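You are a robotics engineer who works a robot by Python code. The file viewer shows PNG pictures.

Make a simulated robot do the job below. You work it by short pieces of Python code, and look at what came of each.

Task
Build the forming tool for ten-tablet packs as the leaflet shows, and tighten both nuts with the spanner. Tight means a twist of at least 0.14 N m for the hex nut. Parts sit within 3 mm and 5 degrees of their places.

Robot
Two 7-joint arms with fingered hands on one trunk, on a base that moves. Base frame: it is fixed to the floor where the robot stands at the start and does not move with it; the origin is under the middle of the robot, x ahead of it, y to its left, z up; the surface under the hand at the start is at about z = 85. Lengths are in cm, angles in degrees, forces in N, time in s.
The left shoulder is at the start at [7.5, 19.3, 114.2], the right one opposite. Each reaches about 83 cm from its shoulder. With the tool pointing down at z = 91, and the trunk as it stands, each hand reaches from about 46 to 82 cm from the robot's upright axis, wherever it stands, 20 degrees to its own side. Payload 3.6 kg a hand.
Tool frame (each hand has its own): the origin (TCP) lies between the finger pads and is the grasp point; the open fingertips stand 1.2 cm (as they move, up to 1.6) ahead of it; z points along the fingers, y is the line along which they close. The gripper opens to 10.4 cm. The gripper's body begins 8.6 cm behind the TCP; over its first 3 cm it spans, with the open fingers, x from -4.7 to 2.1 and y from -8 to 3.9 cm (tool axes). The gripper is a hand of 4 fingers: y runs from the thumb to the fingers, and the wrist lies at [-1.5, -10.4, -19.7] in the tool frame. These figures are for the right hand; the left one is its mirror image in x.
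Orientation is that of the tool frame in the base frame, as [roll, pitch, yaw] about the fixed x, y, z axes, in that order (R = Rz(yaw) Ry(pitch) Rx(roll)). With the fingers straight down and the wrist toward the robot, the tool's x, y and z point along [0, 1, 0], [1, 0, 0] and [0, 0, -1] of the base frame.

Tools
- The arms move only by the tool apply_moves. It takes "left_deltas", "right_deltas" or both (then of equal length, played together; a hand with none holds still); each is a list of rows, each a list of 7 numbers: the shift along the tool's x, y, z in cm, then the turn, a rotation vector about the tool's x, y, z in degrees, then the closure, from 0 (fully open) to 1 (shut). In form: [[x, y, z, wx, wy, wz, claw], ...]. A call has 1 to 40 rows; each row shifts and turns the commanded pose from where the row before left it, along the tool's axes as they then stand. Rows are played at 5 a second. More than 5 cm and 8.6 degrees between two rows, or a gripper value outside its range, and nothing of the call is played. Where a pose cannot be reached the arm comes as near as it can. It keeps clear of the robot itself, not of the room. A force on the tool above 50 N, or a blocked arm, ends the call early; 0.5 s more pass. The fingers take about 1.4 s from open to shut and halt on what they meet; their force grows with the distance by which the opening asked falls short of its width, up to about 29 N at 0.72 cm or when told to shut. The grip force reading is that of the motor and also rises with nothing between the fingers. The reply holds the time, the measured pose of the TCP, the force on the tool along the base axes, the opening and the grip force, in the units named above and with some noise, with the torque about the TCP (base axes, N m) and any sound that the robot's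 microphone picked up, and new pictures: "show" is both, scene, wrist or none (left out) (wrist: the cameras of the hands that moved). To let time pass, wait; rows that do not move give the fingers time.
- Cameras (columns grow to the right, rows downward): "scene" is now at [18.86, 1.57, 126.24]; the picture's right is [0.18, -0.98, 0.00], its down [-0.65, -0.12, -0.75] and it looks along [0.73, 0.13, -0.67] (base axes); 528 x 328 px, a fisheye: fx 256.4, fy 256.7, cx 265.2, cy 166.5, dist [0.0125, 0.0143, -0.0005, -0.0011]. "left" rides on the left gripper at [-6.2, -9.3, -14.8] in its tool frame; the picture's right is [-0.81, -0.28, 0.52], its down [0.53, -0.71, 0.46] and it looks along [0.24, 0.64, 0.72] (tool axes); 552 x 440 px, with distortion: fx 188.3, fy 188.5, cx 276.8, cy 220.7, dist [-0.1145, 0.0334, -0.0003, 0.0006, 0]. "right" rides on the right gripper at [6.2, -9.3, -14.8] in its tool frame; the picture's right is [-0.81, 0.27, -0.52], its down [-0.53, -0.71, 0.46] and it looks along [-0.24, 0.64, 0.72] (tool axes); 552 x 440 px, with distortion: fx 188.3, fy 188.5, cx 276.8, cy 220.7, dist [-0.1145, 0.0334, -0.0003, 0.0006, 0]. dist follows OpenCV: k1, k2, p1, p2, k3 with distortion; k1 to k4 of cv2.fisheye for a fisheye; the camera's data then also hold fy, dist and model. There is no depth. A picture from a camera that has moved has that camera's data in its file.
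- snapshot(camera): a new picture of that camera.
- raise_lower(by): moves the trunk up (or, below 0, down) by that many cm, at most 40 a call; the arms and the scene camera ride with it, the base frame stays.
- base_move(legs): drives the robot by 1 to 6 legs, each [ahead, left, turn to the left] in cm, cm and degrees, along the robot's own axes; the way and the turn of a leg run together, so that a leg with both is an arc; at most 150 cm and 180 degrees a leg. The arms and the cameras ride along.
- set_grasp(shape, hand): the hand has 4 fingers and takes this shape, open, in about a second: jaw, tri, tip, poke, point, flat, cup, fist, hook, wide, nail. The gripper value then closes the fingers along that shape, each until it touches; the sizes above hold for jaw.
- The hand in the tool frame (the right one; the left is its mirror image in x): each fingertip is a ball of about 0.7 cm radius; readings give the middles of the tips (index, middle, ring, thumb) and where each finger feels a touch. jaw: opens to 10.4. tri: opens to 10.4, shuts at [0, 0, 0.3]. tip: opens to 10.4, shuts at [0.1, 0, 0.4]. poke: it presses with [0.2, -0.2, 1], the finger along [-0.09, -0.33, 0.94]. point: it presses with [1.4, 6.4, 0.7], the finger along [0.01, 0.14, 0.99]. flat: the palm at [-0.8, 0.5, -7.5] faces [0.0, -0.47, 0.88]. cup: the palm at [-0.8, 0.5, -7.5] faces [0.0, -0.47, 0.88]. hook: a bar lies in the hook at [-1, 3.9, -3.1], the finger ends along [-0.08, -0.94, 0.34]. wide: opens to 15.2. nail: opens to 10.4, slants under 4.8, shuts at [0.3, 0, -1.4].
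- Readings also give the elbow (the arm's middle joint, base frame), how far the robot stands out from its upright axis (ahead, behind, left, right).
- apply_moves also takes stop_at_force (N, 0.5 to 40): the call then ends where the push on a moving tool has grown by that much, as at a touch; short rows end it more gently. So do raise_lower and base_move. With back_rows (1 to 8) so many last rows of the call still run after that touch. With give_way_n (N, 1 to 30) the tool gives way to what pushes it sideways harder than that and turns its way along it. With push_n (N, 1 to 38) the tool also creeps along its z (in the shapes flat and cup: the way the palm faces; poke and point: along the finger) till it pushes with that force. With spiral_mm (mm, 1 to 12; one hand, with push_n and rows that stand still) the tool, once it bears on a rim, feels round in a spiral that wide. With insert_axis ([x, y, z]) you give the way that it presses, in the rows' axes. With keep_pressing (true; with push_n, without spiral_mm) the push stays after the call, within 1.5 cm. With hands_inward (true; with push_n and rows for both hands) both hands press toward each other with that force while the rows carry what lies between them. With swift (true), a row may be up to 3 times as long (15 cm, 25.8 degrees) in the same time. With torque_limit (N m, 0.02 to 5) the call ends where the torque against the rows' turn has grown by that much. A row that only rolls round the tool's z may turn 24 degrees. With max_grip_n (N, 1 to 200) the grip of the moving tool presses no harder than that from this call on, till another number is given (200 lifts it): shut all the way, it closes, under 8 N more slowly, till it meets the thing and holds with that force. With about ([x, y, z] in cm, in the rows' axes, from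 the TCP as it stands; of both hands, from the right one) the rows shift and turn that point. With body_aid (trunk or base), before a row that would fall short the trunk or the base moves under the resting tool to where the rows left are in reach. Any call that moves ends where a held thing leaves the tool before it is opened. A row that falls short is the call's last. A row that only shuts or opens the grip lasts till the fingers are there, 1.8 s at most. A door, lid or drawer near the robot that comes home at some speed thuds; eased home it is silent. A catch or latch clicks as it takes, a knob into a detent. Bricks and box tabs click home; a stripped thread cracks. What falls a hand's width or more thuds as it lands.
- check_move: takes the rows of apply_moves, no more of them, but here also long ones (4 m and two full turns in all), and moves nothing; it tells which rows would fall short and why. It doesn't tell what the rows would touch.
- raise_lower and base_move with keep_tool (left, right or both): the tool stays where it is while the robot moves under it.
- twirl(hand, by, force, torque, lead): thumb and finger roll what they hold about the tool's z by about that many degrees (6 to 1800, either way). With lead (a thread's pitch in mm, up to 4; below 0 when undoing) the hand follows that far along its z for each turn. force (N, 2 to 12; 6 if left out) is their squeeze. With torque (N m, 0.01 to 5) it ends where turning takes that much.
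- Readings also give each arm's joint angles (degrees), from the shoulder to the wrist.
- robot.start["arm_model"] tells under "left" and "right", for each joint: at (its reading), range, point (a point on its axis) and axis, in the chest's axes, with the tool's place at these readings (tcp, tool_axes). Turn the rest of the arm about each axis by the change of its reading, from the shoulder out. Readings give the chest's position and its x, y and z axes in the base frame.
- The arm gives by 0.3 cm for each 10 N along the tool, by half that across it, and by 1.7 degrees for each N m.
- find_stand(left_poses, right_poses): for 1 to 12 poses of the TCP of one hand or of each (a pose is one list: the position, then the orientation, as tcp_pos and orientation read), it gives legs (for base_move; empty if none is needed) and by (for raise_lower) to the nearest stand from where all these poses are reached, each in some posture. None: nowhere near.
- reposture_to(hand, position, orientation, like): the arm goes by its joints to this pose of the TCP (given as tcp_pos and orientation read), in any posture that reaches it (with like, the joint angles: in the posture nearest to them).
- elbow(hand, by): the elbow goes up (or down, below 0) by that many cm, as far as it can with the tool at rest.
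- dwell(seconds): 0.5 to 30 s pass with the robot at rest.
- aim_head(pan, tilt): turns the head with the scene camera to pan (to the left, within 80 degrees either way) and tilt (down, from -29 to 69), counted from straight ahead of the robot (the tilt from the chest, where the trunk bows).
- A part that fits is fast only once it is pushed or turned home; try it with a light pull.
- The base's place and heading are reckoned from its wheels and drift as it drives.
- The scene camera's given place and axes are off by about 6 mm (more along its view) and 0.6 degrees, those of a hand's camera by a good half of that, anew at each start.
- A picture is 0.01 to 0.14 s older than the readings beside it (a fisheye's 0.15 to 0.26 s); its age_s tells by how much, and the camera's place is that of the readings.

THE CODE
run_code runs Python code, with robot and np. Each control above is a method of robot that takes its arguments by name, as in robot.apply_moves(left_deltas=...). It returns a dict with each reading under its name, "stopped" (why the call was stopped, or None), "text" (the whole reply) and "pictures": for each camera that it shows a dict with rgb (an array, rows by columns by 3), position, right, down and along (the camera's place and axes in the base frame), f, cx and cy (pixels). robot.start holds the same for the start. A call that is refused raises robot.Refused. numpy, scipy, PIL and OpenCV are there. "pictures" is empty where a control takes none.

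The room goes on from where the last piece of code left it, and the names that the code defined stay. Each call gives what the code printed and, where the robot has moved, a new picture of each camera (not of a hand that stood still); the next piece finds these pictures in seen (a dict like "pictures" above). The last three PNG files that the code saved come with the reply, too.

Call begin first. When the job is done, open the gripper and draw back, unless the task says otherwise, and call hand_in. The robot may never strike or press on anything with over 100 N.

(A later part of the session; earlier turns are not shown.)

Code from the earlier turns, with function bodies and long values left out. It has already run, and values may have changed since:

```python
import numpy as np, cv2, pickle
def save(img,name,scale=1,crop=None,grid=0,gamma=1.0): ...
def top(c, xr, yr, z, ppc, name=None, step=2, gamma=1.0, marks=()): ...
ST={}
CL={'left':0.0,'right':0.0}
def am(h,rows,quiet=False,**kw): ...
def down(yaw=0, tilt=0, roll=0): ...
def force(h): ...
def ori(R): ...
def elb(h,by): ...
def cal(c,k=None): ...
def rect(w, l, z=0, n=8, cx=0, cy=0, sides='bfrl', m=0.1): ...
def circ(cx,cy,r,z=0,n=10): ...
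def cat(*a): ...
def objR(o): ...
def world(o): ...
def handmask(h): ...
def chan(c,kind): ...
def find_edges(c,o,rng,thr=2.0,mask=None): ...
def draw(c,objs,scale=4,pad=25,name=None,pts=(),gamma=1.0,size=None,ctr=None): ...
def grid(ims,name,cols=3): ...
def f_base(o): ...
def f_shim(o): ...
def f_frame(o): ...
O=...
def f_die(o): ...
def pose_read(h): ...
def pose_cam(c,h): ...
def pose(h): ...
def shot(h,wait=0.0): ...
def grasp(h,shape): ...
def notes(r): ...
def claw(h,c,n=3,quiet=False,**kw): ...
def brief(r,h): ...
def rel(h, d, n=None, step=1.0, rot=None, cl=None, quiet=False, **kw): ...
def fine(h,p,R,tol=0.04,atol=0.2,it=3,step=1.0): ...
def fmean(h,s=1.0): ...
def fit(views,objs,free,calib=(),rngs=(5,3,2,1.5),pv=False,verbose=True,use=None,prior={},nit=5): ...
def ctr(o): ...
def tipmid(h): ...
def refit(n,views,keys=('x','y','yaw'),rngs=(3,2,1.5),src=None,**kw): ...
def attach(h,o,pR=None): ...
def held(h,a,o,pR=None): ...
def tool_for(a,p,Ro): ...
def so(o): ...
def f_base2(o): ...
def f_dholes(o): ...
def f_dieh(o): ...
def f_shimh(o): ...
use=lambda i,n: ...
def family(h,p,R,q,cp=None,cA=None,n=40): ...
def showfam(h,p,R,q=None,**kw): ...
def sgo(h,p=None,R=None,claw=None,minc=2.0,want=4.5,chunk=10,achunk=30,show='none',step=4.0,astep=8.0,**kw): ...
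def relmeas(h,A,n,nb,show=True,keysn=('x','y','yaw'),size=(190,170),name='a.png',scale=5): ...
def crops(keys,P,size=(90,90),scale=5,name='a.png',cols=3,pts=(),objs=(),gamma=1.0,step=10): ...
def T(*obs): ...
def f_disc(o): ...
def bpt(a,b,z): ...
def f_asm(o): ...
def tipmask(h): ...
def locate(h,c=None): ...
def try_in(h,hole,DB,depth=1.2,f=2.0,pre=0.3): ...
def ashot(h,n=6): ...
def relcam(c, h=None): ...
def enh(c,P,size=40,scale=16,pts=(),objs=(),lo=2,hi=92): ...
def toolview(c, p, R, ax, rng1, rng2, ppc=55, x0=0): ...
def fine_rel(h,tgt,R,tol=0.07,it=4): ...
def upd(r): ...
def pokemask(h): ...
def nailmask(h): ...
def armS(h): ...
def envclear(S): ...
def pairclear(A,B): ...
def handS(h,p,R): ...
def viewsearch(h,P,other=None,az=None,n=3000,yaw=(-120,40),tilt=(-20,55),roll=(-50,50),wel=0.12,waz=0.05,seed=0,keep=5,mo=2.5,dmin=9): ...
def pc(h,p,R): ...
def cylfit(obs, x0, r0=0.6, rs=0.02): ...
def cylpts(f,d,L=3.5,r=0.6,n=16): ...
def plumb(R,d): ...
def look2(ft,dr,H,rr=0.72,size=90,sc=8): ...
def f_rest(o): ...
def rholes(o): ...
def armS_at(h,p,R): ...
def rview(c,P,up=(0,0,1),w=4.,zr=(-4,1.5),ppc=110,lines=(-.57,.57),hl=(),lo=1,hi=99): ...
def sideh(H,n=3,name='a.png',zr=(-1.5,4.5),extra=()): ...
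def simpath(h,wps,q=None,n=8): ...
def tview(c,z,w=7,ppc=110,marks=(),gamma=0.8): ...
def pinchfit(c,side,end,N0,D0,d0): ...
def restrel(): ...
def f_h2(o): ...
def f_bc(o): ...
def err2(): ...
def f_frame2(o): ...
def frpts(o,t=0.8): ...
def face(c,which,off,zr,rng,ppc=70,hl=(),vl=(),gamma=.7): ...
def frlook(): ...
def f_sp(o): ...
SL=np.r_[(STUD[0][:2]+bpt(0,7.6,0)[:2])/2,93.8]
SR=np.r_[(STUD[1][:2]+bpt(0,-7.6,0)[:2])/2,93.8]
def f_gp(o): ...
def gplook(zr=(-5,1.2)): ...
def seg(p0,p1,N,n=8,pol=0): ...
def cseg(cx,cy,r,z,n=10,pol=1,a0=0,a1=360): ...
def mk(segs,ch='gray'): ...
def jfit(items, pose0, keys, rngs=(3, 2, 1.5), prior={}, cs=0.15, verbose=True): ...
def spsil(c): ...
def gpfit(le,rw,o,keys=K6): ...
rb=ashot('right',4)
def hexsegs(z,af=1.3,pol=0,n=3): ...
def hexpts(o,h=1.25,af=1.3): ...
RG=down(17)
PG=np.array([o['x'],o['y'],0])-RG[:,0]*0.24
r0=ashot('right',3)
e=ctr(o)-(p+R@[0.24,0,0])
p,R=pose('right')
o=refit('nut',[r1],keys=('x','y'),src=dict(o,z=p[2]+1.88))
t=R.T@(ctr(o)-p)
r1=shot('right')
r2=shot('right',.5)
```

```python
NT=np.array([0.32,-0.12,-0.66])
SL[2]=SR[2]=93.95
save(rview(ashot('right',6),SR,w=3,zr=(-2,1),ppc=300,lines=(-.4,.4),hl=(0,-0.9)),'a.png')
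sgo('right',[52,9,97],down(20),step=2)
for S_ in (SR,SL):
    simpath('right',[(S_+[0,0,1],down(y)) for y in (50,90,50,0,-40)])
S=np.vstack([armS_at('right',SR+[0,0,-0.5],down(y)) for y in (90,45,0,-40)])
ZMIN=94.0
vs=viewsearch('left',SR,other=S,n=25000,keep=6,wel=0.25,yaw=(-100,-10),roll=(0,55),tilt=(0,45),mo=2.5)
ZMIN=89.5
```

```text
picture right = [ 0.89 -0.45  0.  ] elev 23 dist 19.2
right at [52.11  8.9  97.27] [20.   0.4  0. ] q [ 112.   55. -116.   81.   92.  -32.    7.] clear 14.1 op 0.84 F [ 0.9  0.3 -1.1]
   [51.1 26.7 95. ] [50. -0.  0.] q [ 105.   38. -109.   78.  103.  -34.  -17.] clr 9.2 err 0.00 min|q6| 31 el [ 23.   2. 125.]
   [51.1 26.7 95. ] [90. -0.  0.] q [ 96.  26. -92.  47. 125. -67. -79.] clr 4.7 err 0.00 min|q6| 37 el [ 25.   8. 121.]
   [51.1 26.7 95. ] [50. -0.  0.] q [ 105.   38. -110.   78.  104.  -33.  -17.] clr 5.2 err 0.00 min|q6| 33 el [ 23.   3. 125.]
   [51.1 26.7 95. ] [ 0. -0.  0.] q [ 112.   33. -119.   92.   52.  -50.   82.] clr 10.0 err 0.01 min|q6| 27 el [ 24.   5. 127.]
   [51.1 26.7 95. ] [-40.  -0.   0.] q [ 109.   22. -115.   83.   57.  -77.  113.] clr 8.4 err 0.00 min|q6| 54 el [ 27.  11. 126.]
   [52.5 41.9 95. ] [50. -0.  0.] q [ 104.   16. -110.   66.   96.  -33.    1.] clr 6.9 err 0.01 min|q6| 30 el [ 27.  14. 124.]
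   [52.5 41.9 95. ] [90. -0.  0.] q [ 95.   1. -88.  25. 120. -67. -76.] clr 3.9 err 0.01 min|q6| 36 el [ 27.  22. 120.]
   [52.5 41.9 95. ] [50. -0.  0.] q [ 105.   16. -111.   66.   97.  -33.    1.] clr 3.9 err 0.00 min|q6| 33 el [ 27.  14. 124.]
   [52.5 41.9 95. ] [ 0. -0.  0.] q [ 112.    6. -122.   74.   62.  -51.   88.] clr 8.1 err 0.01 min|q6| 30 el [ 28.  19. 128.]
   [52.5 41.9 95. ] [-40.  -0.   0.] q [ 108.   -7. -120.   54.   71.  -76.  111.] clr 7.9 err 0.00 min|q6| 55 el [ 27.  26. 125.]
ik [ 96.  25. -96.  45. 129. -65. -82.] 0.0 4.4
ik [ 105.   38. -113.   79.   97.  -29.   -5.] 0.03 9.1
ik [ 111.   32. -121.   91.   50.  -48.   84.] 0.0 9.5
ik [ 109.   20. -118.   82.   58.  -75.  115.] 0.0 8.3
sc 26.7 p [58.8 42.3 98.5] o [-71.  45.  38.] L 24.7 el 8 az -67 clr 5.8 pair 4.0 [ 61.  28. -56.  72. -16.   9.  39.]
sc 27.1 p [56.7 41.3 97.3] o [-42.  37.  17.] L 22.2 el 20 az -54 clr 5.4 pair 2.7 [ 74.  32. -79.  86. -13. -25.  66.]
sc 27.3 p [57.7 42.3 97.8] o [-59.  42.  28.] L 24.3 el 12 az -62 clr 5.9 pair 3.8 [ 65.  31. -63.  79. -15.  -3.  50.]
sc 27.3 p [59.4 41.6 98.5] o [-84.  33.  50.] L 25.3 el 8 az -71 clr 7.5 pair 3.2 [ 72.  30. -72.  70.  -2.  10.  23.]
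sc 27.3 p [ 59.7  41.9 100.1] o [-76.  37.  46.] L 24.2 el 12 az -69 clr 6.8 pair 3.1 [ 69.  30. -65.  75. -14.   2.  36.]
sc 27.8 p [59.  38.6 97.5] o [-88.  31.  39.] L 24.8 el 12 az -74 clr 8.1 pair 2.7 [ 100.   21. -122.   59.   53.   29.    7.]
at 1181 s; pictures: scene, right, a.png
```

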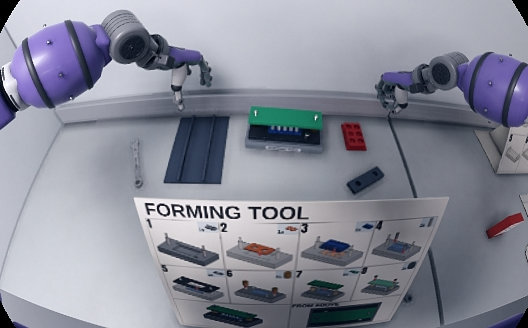

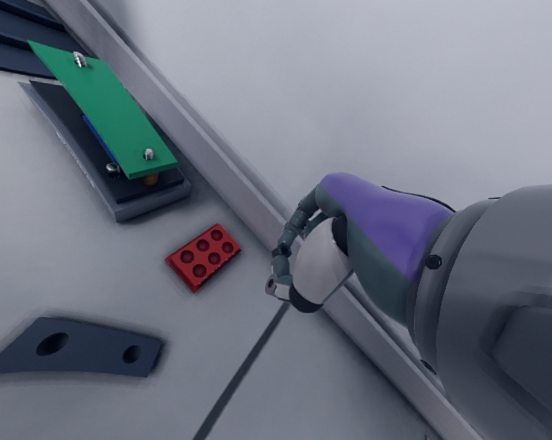

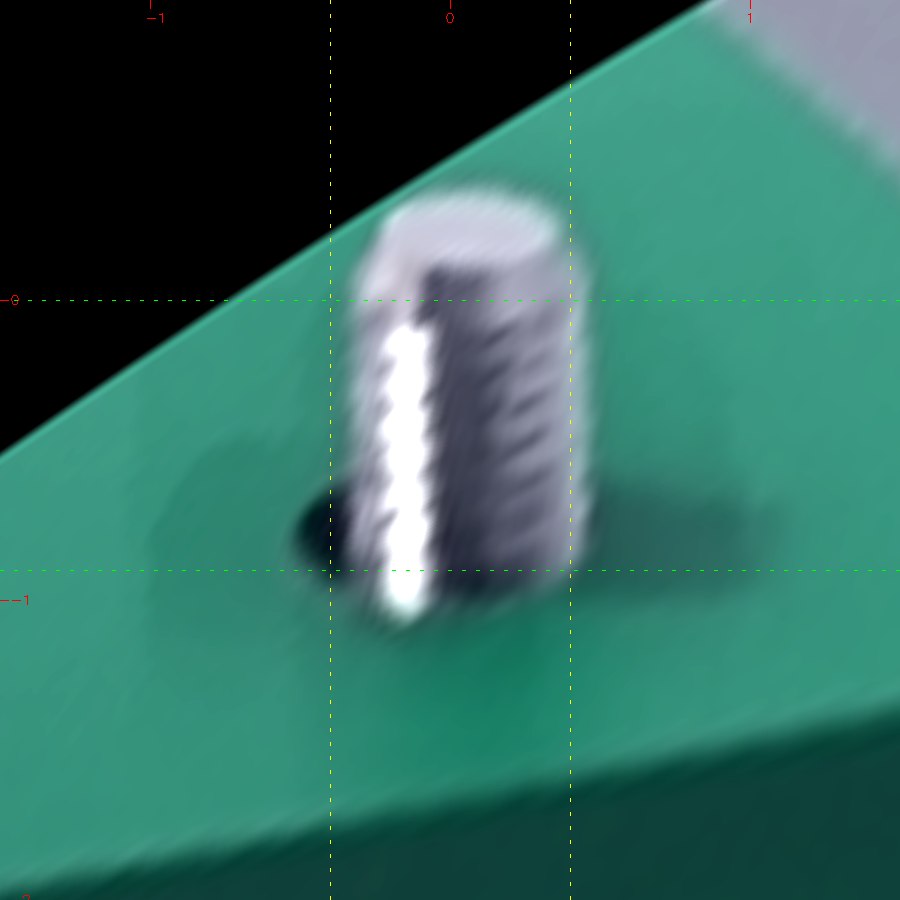

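```python
SL[2]=SR[2]=94.02
sgo('left',[52,48,103],down(-45,20,10),claw=0.7)
sgo('left',[56,43.5,99],down(-48,37,20),step=1.5,stop_at_force=4)
RI=down(70)
sgo('right',[50,20,99],RI,step=2,astep=6)
print(pc('right',SR+[0,0,2.5]-RI@NT,RI),pc('right',SR-RI@NT,down(-30)))
sgo('right',SR+[0,0,2.5]-RI@NT,RI,step=1.5,stop_at_force=3)
upd(robot.dwell(seconds=.5)); r=ashot('right',4); w=ashot('left',4); p,R=pose('right')
grid([top(cal(r),(48.1,54.1),(23.7,29.7),94.02,120,step=1,gamma=.7,marks=[SR]),rview(w,SR,w=5,zr=(-1.5,4.5),ppc=120,lines=(-.4,.4),hl=(0,2.5)),tview(r,-1.88,w=5,ppc=140,gamma=.6,marks=[NT])],'a.png',3)
```

```text
left at [ 52.    47.93 103.18] [-45.1  19.9  10.1] q [ 99.  46. -94.  98.  52. -28.  25.] clear 12.3 op 3.18 F [-0.2 -0.6 -0.3]
left at [56.08 43.67 99.16] [-48.   37.1  19.8] q [ 69.  36. -68.  90.   6. -19.  40.] clear 6.3 op 2.9 F [ 0.1 -0.5  0.2]
right at [49.87 19.97 99.01] [70.   0.4 -0. ] q [103.  45. -98.  70. 122. -54. -57.] clear 10.5 op 0.85 F [-0.1  0.9 -0.7]
(7.2, -0.9, 7.4, np.float64(0.02)) (4.6, -2.7, 7.6, np.float64(0.0))
right at [51.34 26.75 95.82] [70.1 -0.2 -0. ] q [ 101.   34. -100.   65.  121.  -49.  -53.] clear 7.4 op 0.85 F [0.8 0.4 0.1]
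picture right = [-0.85 -0.53  0.  ] elev 20 dist 25.9
at 1192 s; pictures: scene, right, left
```

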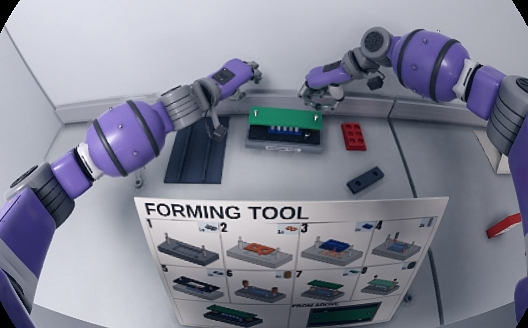

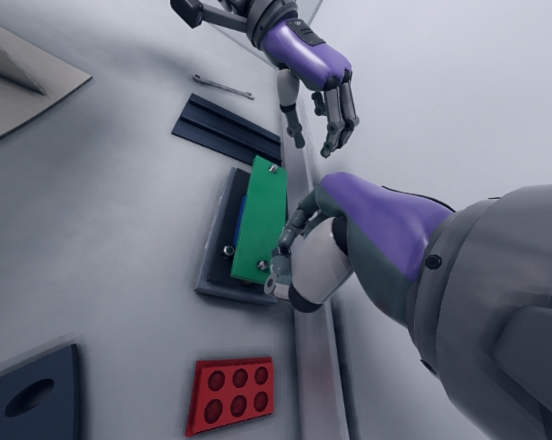

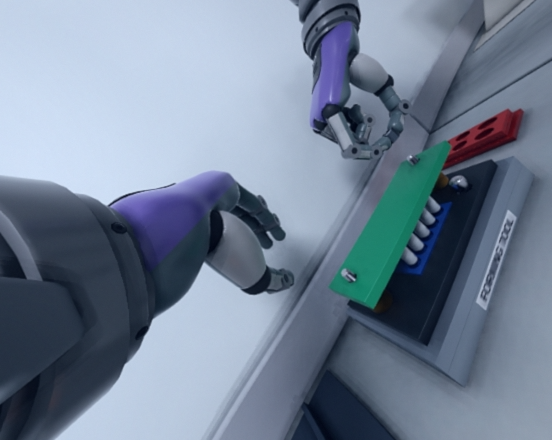

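```python
def nutview(S_,r,w,hz=0):
    grid([top(cal(r),(S_[0]-2.5,S_[0]+2.5),(S_[1]-2.5,S_[1]+2.5),S_[2],125,step=1,gamma=.7,marks=[S_]),rview(w,S_,w=5,zr=(-1.5,4),ppc=125,lines=(-.4,.4),hl=(0,-1,hz)),tview(r,-1.88,w=5,ppc=125,gamma=.6,marks=[NT])],'a.png',3)
nutview(SR,r,w,2.5); print(p+R@NT)
```

```text
picture right = [-0.85 -0.53  0.  ] elev 20 dist 25.9
[51.   26.72 96.51]
at 1192 s; pictures: a.png
```

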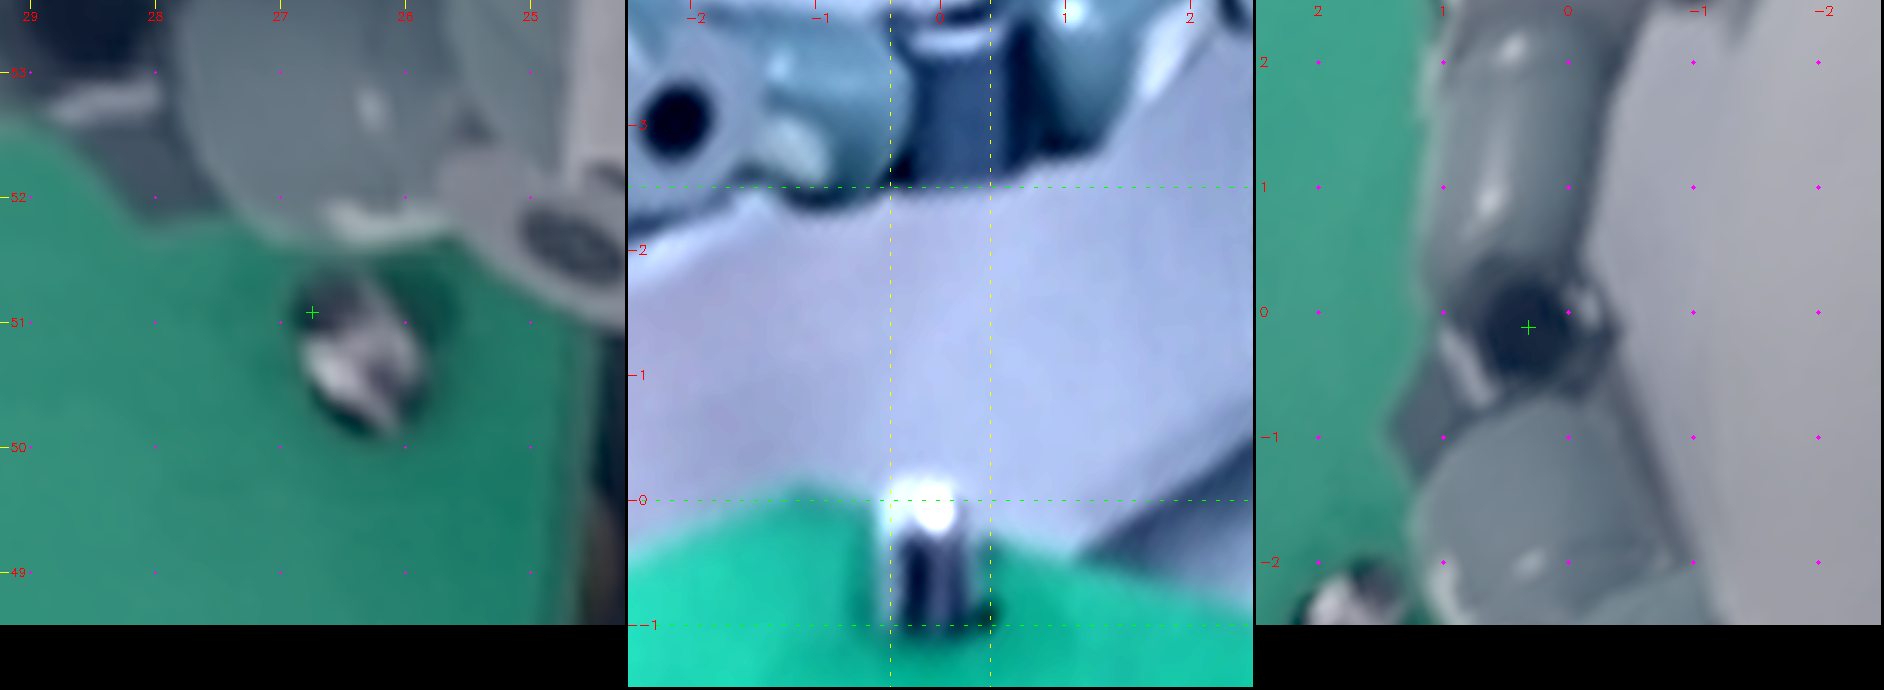

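```python
def nutview2(S_,n=4,zr=(-1.6,4.2)):
    upd(robot.dwell(seconds=.5)); r=ashot('right',n); w=ashot('left',n); p,R=pose('right'); N=p+R@NT; print('nut foot',N,ori(R).round(1))
    A=np.r_[N[:2],S_[2]]
    grid([rview(c,A,w=4,zr=zr,ppc=170,lines=(-.4,0,.4),hl=(0,-1,N[2]-S_[2],N[2]-S_[2]+1.22),hi=97) for c in (r,w)],'a.png',2); return r,w
rel('right',[0.26,-0.05,-0.3],n=3,quiet=True)
r,w=nutview2(SR)
```

```text
nut foot [51.08 26.8  96.19] [70.2 -0.1  0. ]
picture right = [ 0.59 -0.8   0.  ] elev 56 dist 19.5
picture right = [-0.85 -0.53  0.  ] elev 20 dist 25.8
at 1194 s; pictures: scene, right, a.png
```

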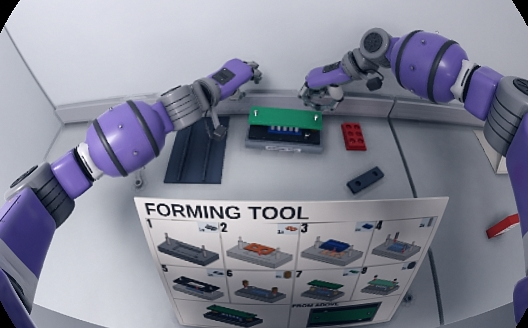

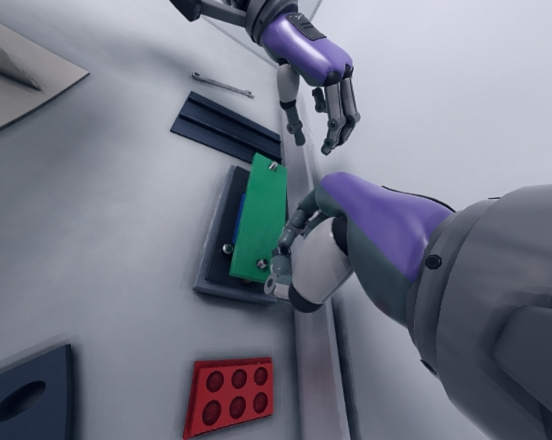

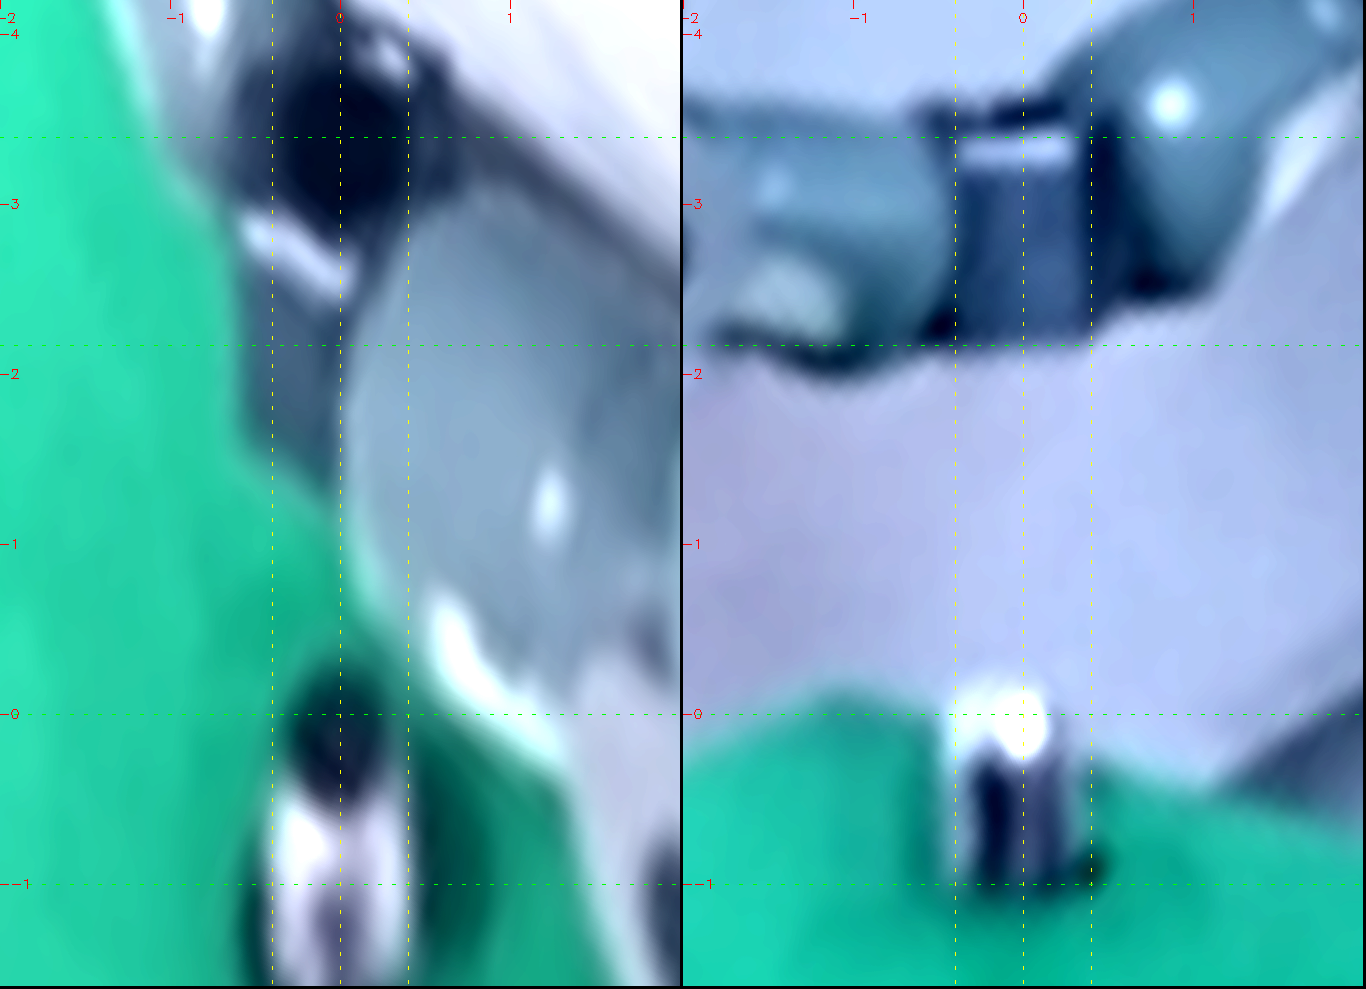

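```python
elb('right',3)
rel('right',[0,0,-1.85],step=0.4,quiet=True)
upd(robot.dwell(seconds=.5)); w0=ashot('left',4); r0=ashot('right',3); p,R=pose('right'); print(p+R@NT)
grid([rview(c,SR,w=4,zr=(-1.6,2.6),ppc=170,lines=(-.4,0,.4),hl=(0,-1),hi=97) for c in (r0,w0)],'a.png',2)
```

```text
right q [ 107.   32. -115.   63.  136.  -43.  -60.] clear 8.8 el [ 24.7   5.5 125.5]
[51.18 26.59 94.4 ]
picture right = [ 0.61 -0.8   0.  ] elev 53 dist 18.1
picture right = [-0.85 -0.53  0.  ] elev 20 dist 25.9
at 1196 s; pictures: scene, right, a.png
```

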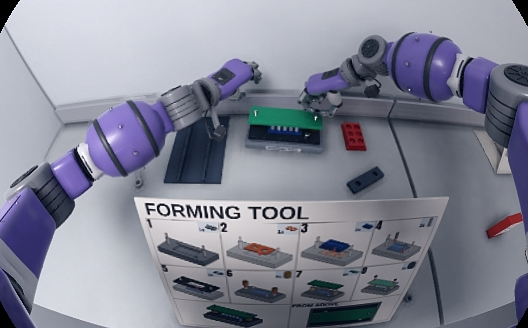

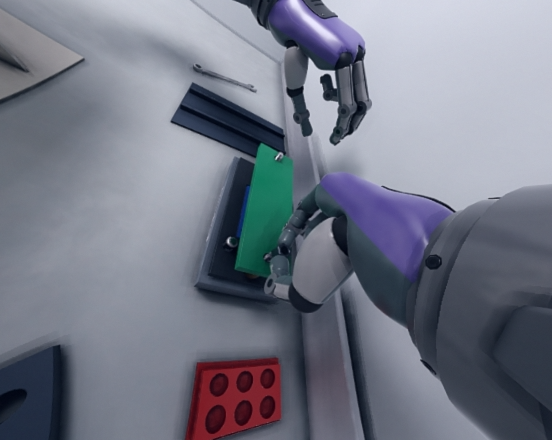

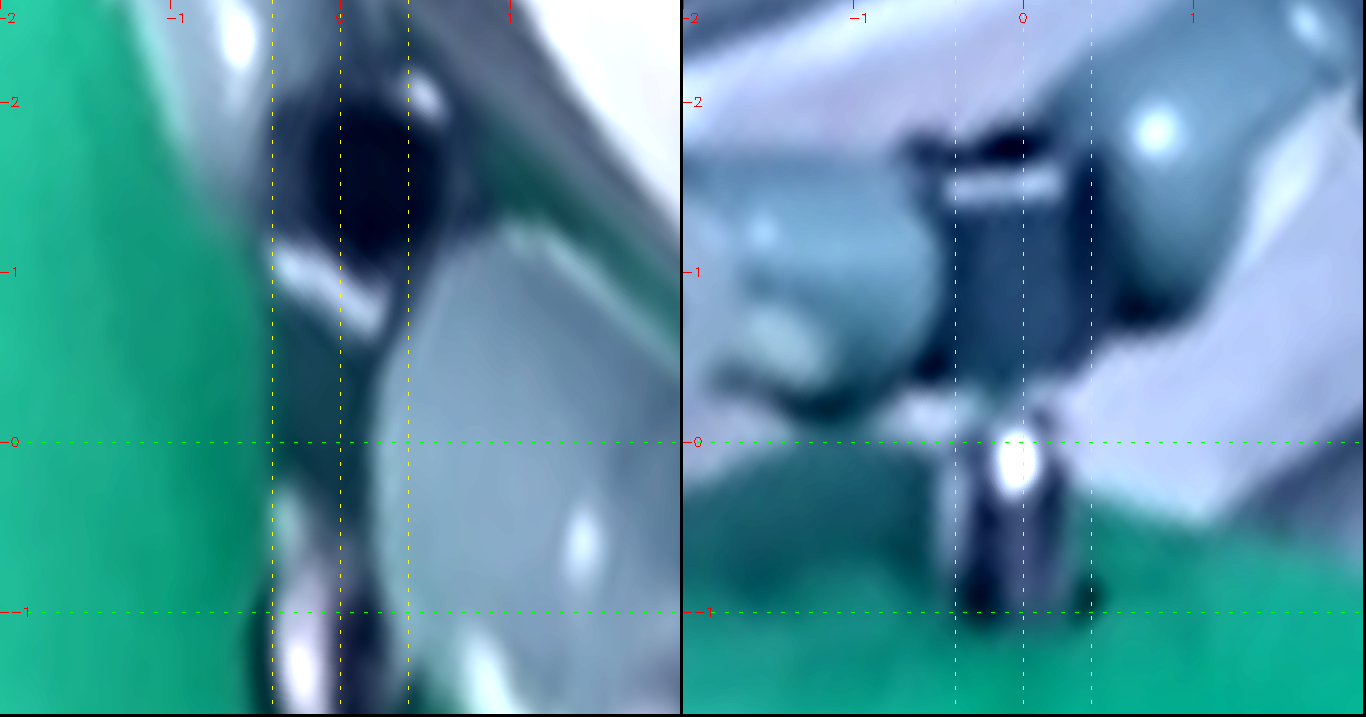

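```python
def nv(S_,zr=(-1.6,2.6)):
    upd(robot.dwell(seconds=.5)); w0=ashot('left',4); r0=ashot('right',3); p,R=pose('right'); print('nut foot',p+R@NT,ori(R).round(1),'F',force('right').round(1))
    grid([rview(c,S_,w=4,zr=zr,ppc=170,lines=(-.4,0,.4),hl=(0,-1),hi=97) for c in (r0,w0)],'a.png',2); return r0,w0
rel('right',[-0.12,0.14,-0.15],n=3,quiet=True)
r0,w0=nv(SR)
```

```text
nut foot [51.16 26.65 94.26] [70. -0.  0.] F [-0.1  0.1 -1.1]
picture right = [ 0.6 -0.8  0. ] elev 53 dist 18.0
picture right = [-0.85 -0.53  0.  ] elev 20 dist 25.9
at 1198 s; pictures: scene, a.png
```

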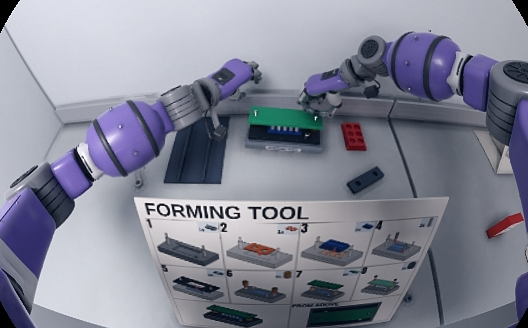

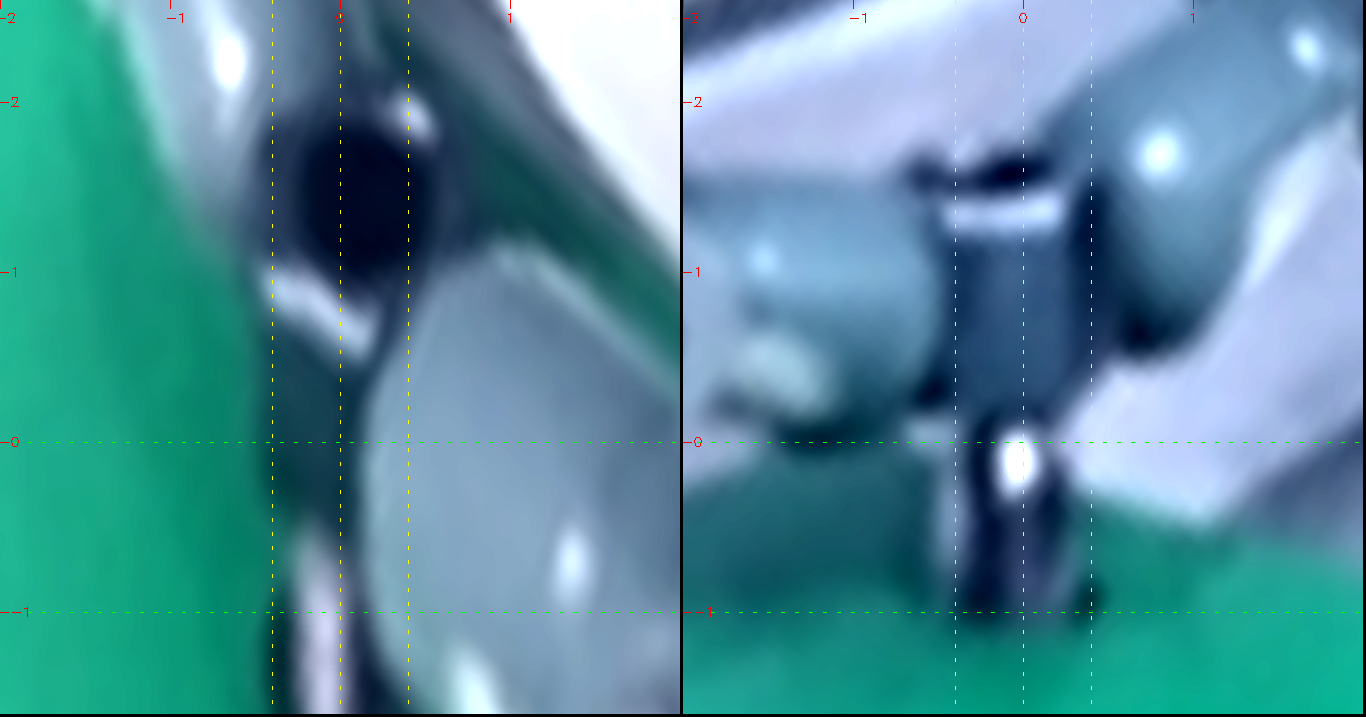

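```python
f0=fmean('right')[0]
r_=rel('right',[-0.02,0.03,-0.9],step=0.07,stop_at_force=2.5)
print(fmean('right')[0]-f0,ST['right_fingertips'])
r0,w0=nv(SR)
```

```text
t 1202.0 right p [51.45 26.77 92.75] ytr [70.1  0.1 -0. ] F [ 1.1 -0.3  0.7] T [0.02 0.02 0.  ] op 0.9 gf 6.1 clr 7.6 STOP: stopped in row 13 (right hand): the force on the tool changed by as much as was asked; the commanded pose now lies on the row's line, as far along as the tool got ['right_touch: [[0.07, 0.49, -1.17], -, -, [0.23, -0.81, -1.54]]', "stopped in row 13 (right hand): the force on the tool changed by as much as was asked; the commanded pose now lies on the row's line, as far along as the tool got"]
[ 0.22 -0.98  1.  ] [[0.29, 1.08, -1.42], [-0.95, -0.14, -5.93], [-2.55, -0.44, -6.63], [0.28, -1.38, -1.42]]
nut foot [51.1  26.76 93.44] [70.   0.1 -0. ] F [ 0.4 -0.4  1.1]
picture right = [ 0.59 -0.81  0.  ] elev 51 dist 17.3
picture right = [-0.85 -0.53  0.  ] elev 20 dist 25.9
at 1203 s; pictures: scene, right, a.png
```

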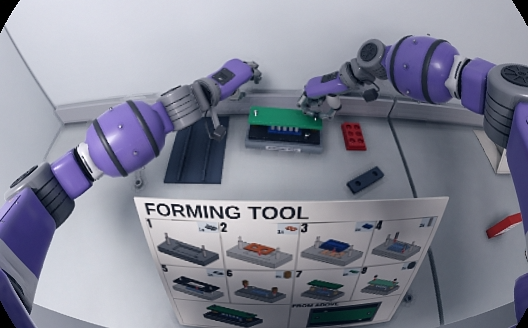

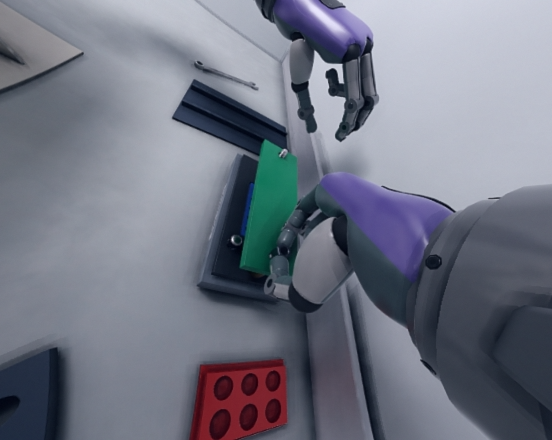

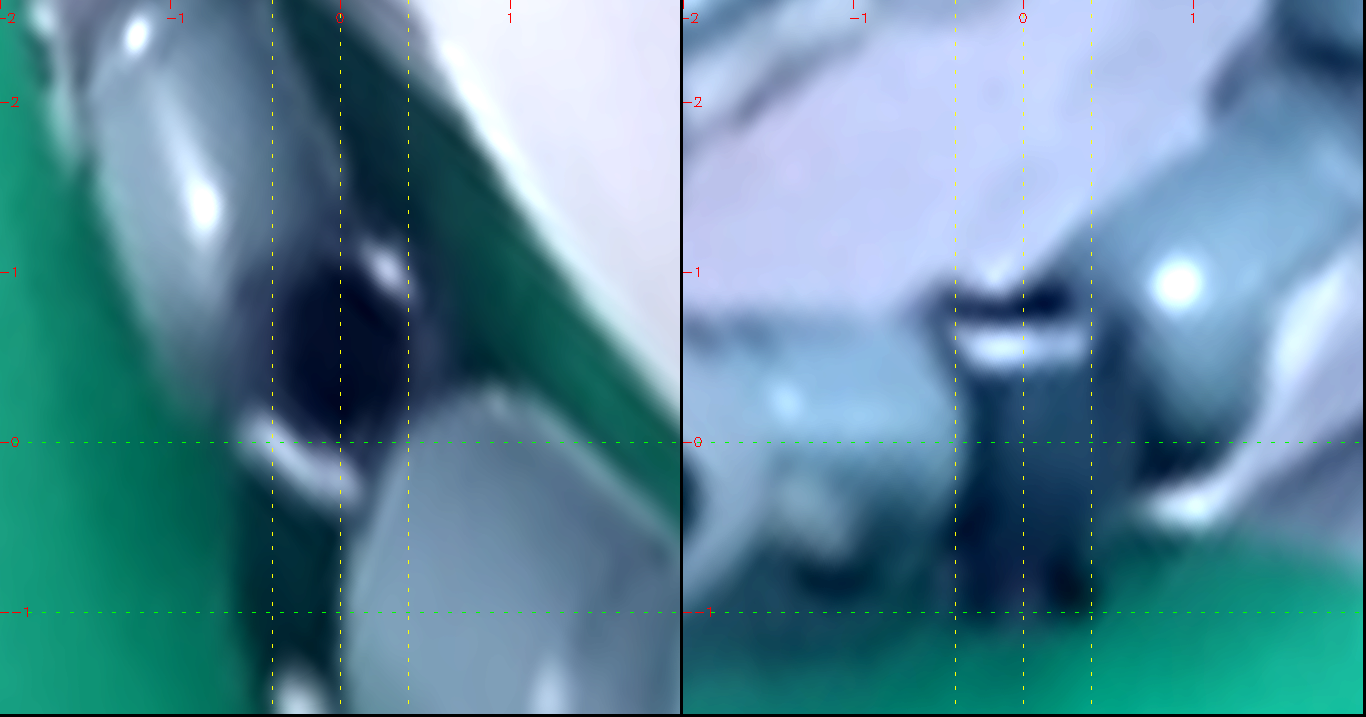

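```python
p,R=pose('right'); print(pc('right',p,down(-32)))
r_=am('right',[[0,0,0,0,0,7.5,1.0]]*13,push_n=2,about=[0.32,-0.12,-1.2])
print(ST['right_fingertips'],ST['right_joint angles'])
r0,w0=nv(SR)
```

```text
(17.5, -1.5, 7.8, np.float64(14.3))
t 1206.5 right p [50.99 26.25 92.67] ytr [-27.7   0.1  -0.3] F [-1.3 -0.2  0.2] T [ 0.01 -0.02  0.03] op 0.8 gf 5.3 clr 9.7  ['right_touch: [[0.24, 0.45, -1.24], -, -, [0.32, -0.82, -1.47]]']
[[0.3, 1.02, -1.29], [-0.95, -0.14, -5.93], [-2.55, -0.44, -6.63], [0.28, -1.38, -1.42]] [112.6, 21.9, -126.0, 85.8, 56.4, -63.1, 110.0]
nut foot [51.03 26.59 93.33] [-27.6   0.1  -0.4] F [-0.9 -0.2  1.3]
picture right = [-0.87 -0.48  0.  ] elev 51 dist 17.2
picture right = [-0.85 -0.53  0.  ] elev 20 dist 25.9
at 1207 s; pictures: scene, right, a.png
```

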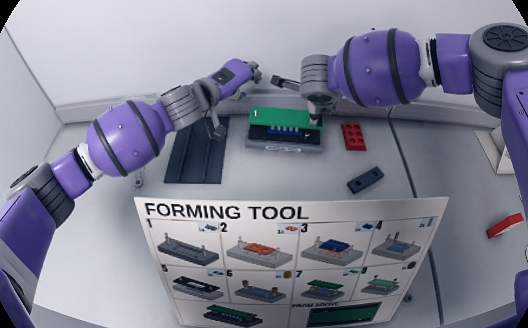

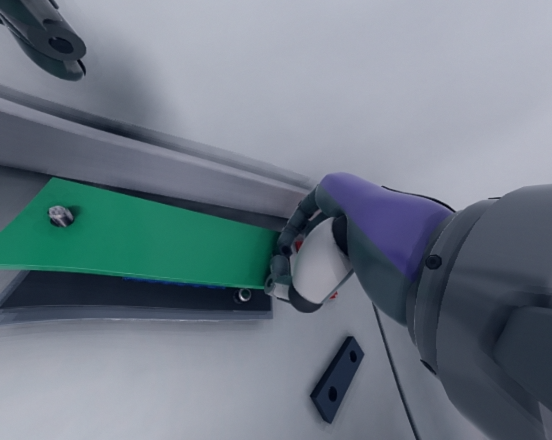

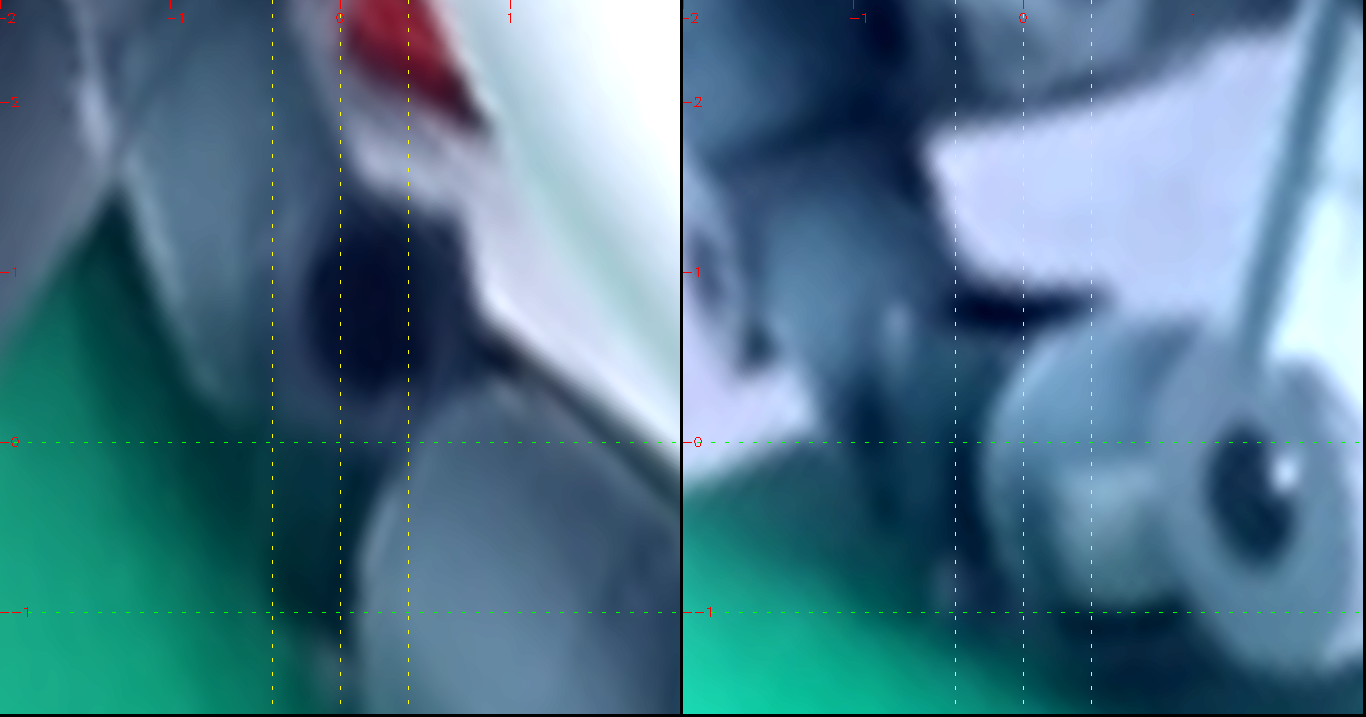

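```python
claw('right',0.78,n=3,quiet=True)
RI=down(60); PN=np.array([0.28,-0.05,0])
p,R=pose('right'); axis=p+R@[0.3,-0.1,0]
r_=am('right',[[0,0,0,0,0,-7.3,0.78]]*12,about=[0.3,-0.1,-1.2],stop_at_force=4)
r0,w0=nv(SR); a0=tview(r0,-2.0,w=5,ppc=120,gamma=.6,marks=[PN])
p,R=pose('right'); o=refit('nut',[r0],keys=('x','y'),src=dict(O['nut'],x=SR[0],y=SR[1],z=94.75)); print('nut in tool',R.T@(ctr(o)-p))
save(a0,'b.png')
```

```text
t 1211.4 right p [51.5  26.63 92.5 ] ytr [60.  -0.1  0.2] F [ 0.9  0.7 -0.2] T [-0.02 -0.04  0.01] op 2.29 gf 0.0 clr 6.8  []
nut foot [51.18 26.79 93.25] [60.1 -0.3  0.1] F [0.2 0.1 0.3]
picture right = [ 0.44 -0.9   0.  ] elev 51 dist 17.1
picture right = [-0.85 -0.53  0.  ] elev 20 dist 25.9
n 11 med|res| 0.12 nut x=51.05(0.02) y=26.74(0.02)
nut in tool [ 0.41 -0.23 -2.16]
at 1212 s; pictures: scene, right, a.png, b.png
```

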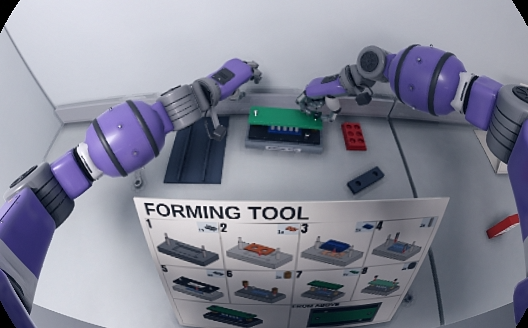

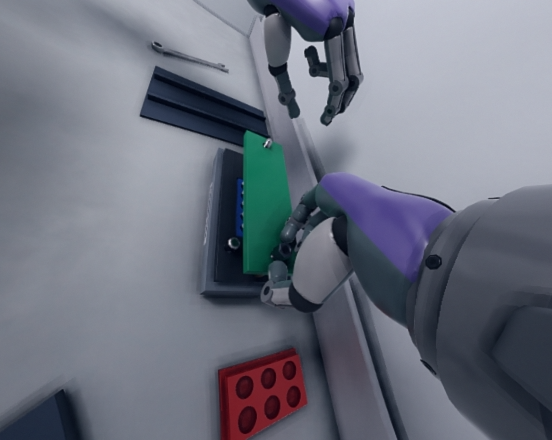

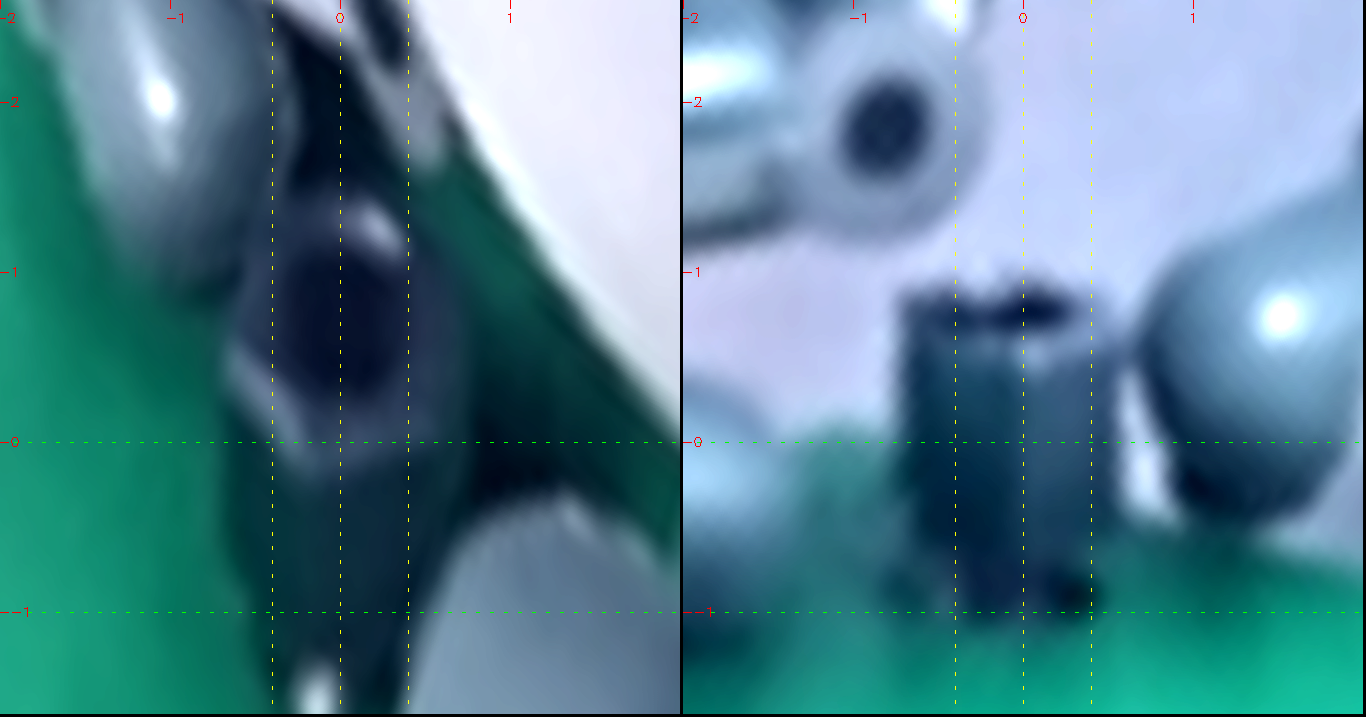

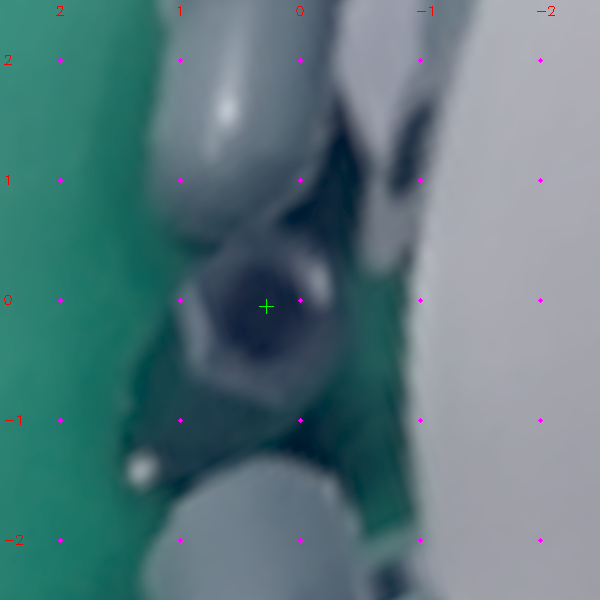

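```python
p,R=pose('right'); rel('right',R@[0.1,-0.15,-0.15],n=2,quiet=True)
def twirl(h,**kw):
    r=upd(robot.twirl(hand=h,**kw)); CL[h]=float(np.clip(1-r[h+'_opening']/10.3,0,1)); print(r['time'],pose(h)[0],ori(pose(h)[1]).round(1),'op',r[h+'_opening'],r[h+'_fingertips'],notes(r)); return r
r_=twirl('right',by=360,force=5,lead=1.25)
r0,w0=nv(SR); save(tview(r0,-2.0,w=5,ppc=120,gamma=.6,marks=[PN]),'b.png')
```

```text
1234.9 [51.38 26.53 92.51] [59.9 -0.2  0.1] op 1.68 [[0.73, 1.55, -1.3], [-0.92, -0.4, -4.81], [-2.51, -0.69, -5.73], [-0.16, -1.47, -1.68]] ['left_mean force: [-0.03, 0.06, 0.03]', 'right_mean force: [0.93, 0.41, 0.05]', 'fingers rolled: 359.0', 'strokes: 10']
nut foot [51.04 26.59 93.17] [59.9 -0.2  0.1] F [0.3 0.1 0. ]
picture right = [ 0.45 -0.89  0.  ] elev 51 dist 17.2
picture right = [-0.85 -0.53  0.  ] elev 20 dist 25.9
at 1235 s; pictures: scene, right, a.png, b.png
```

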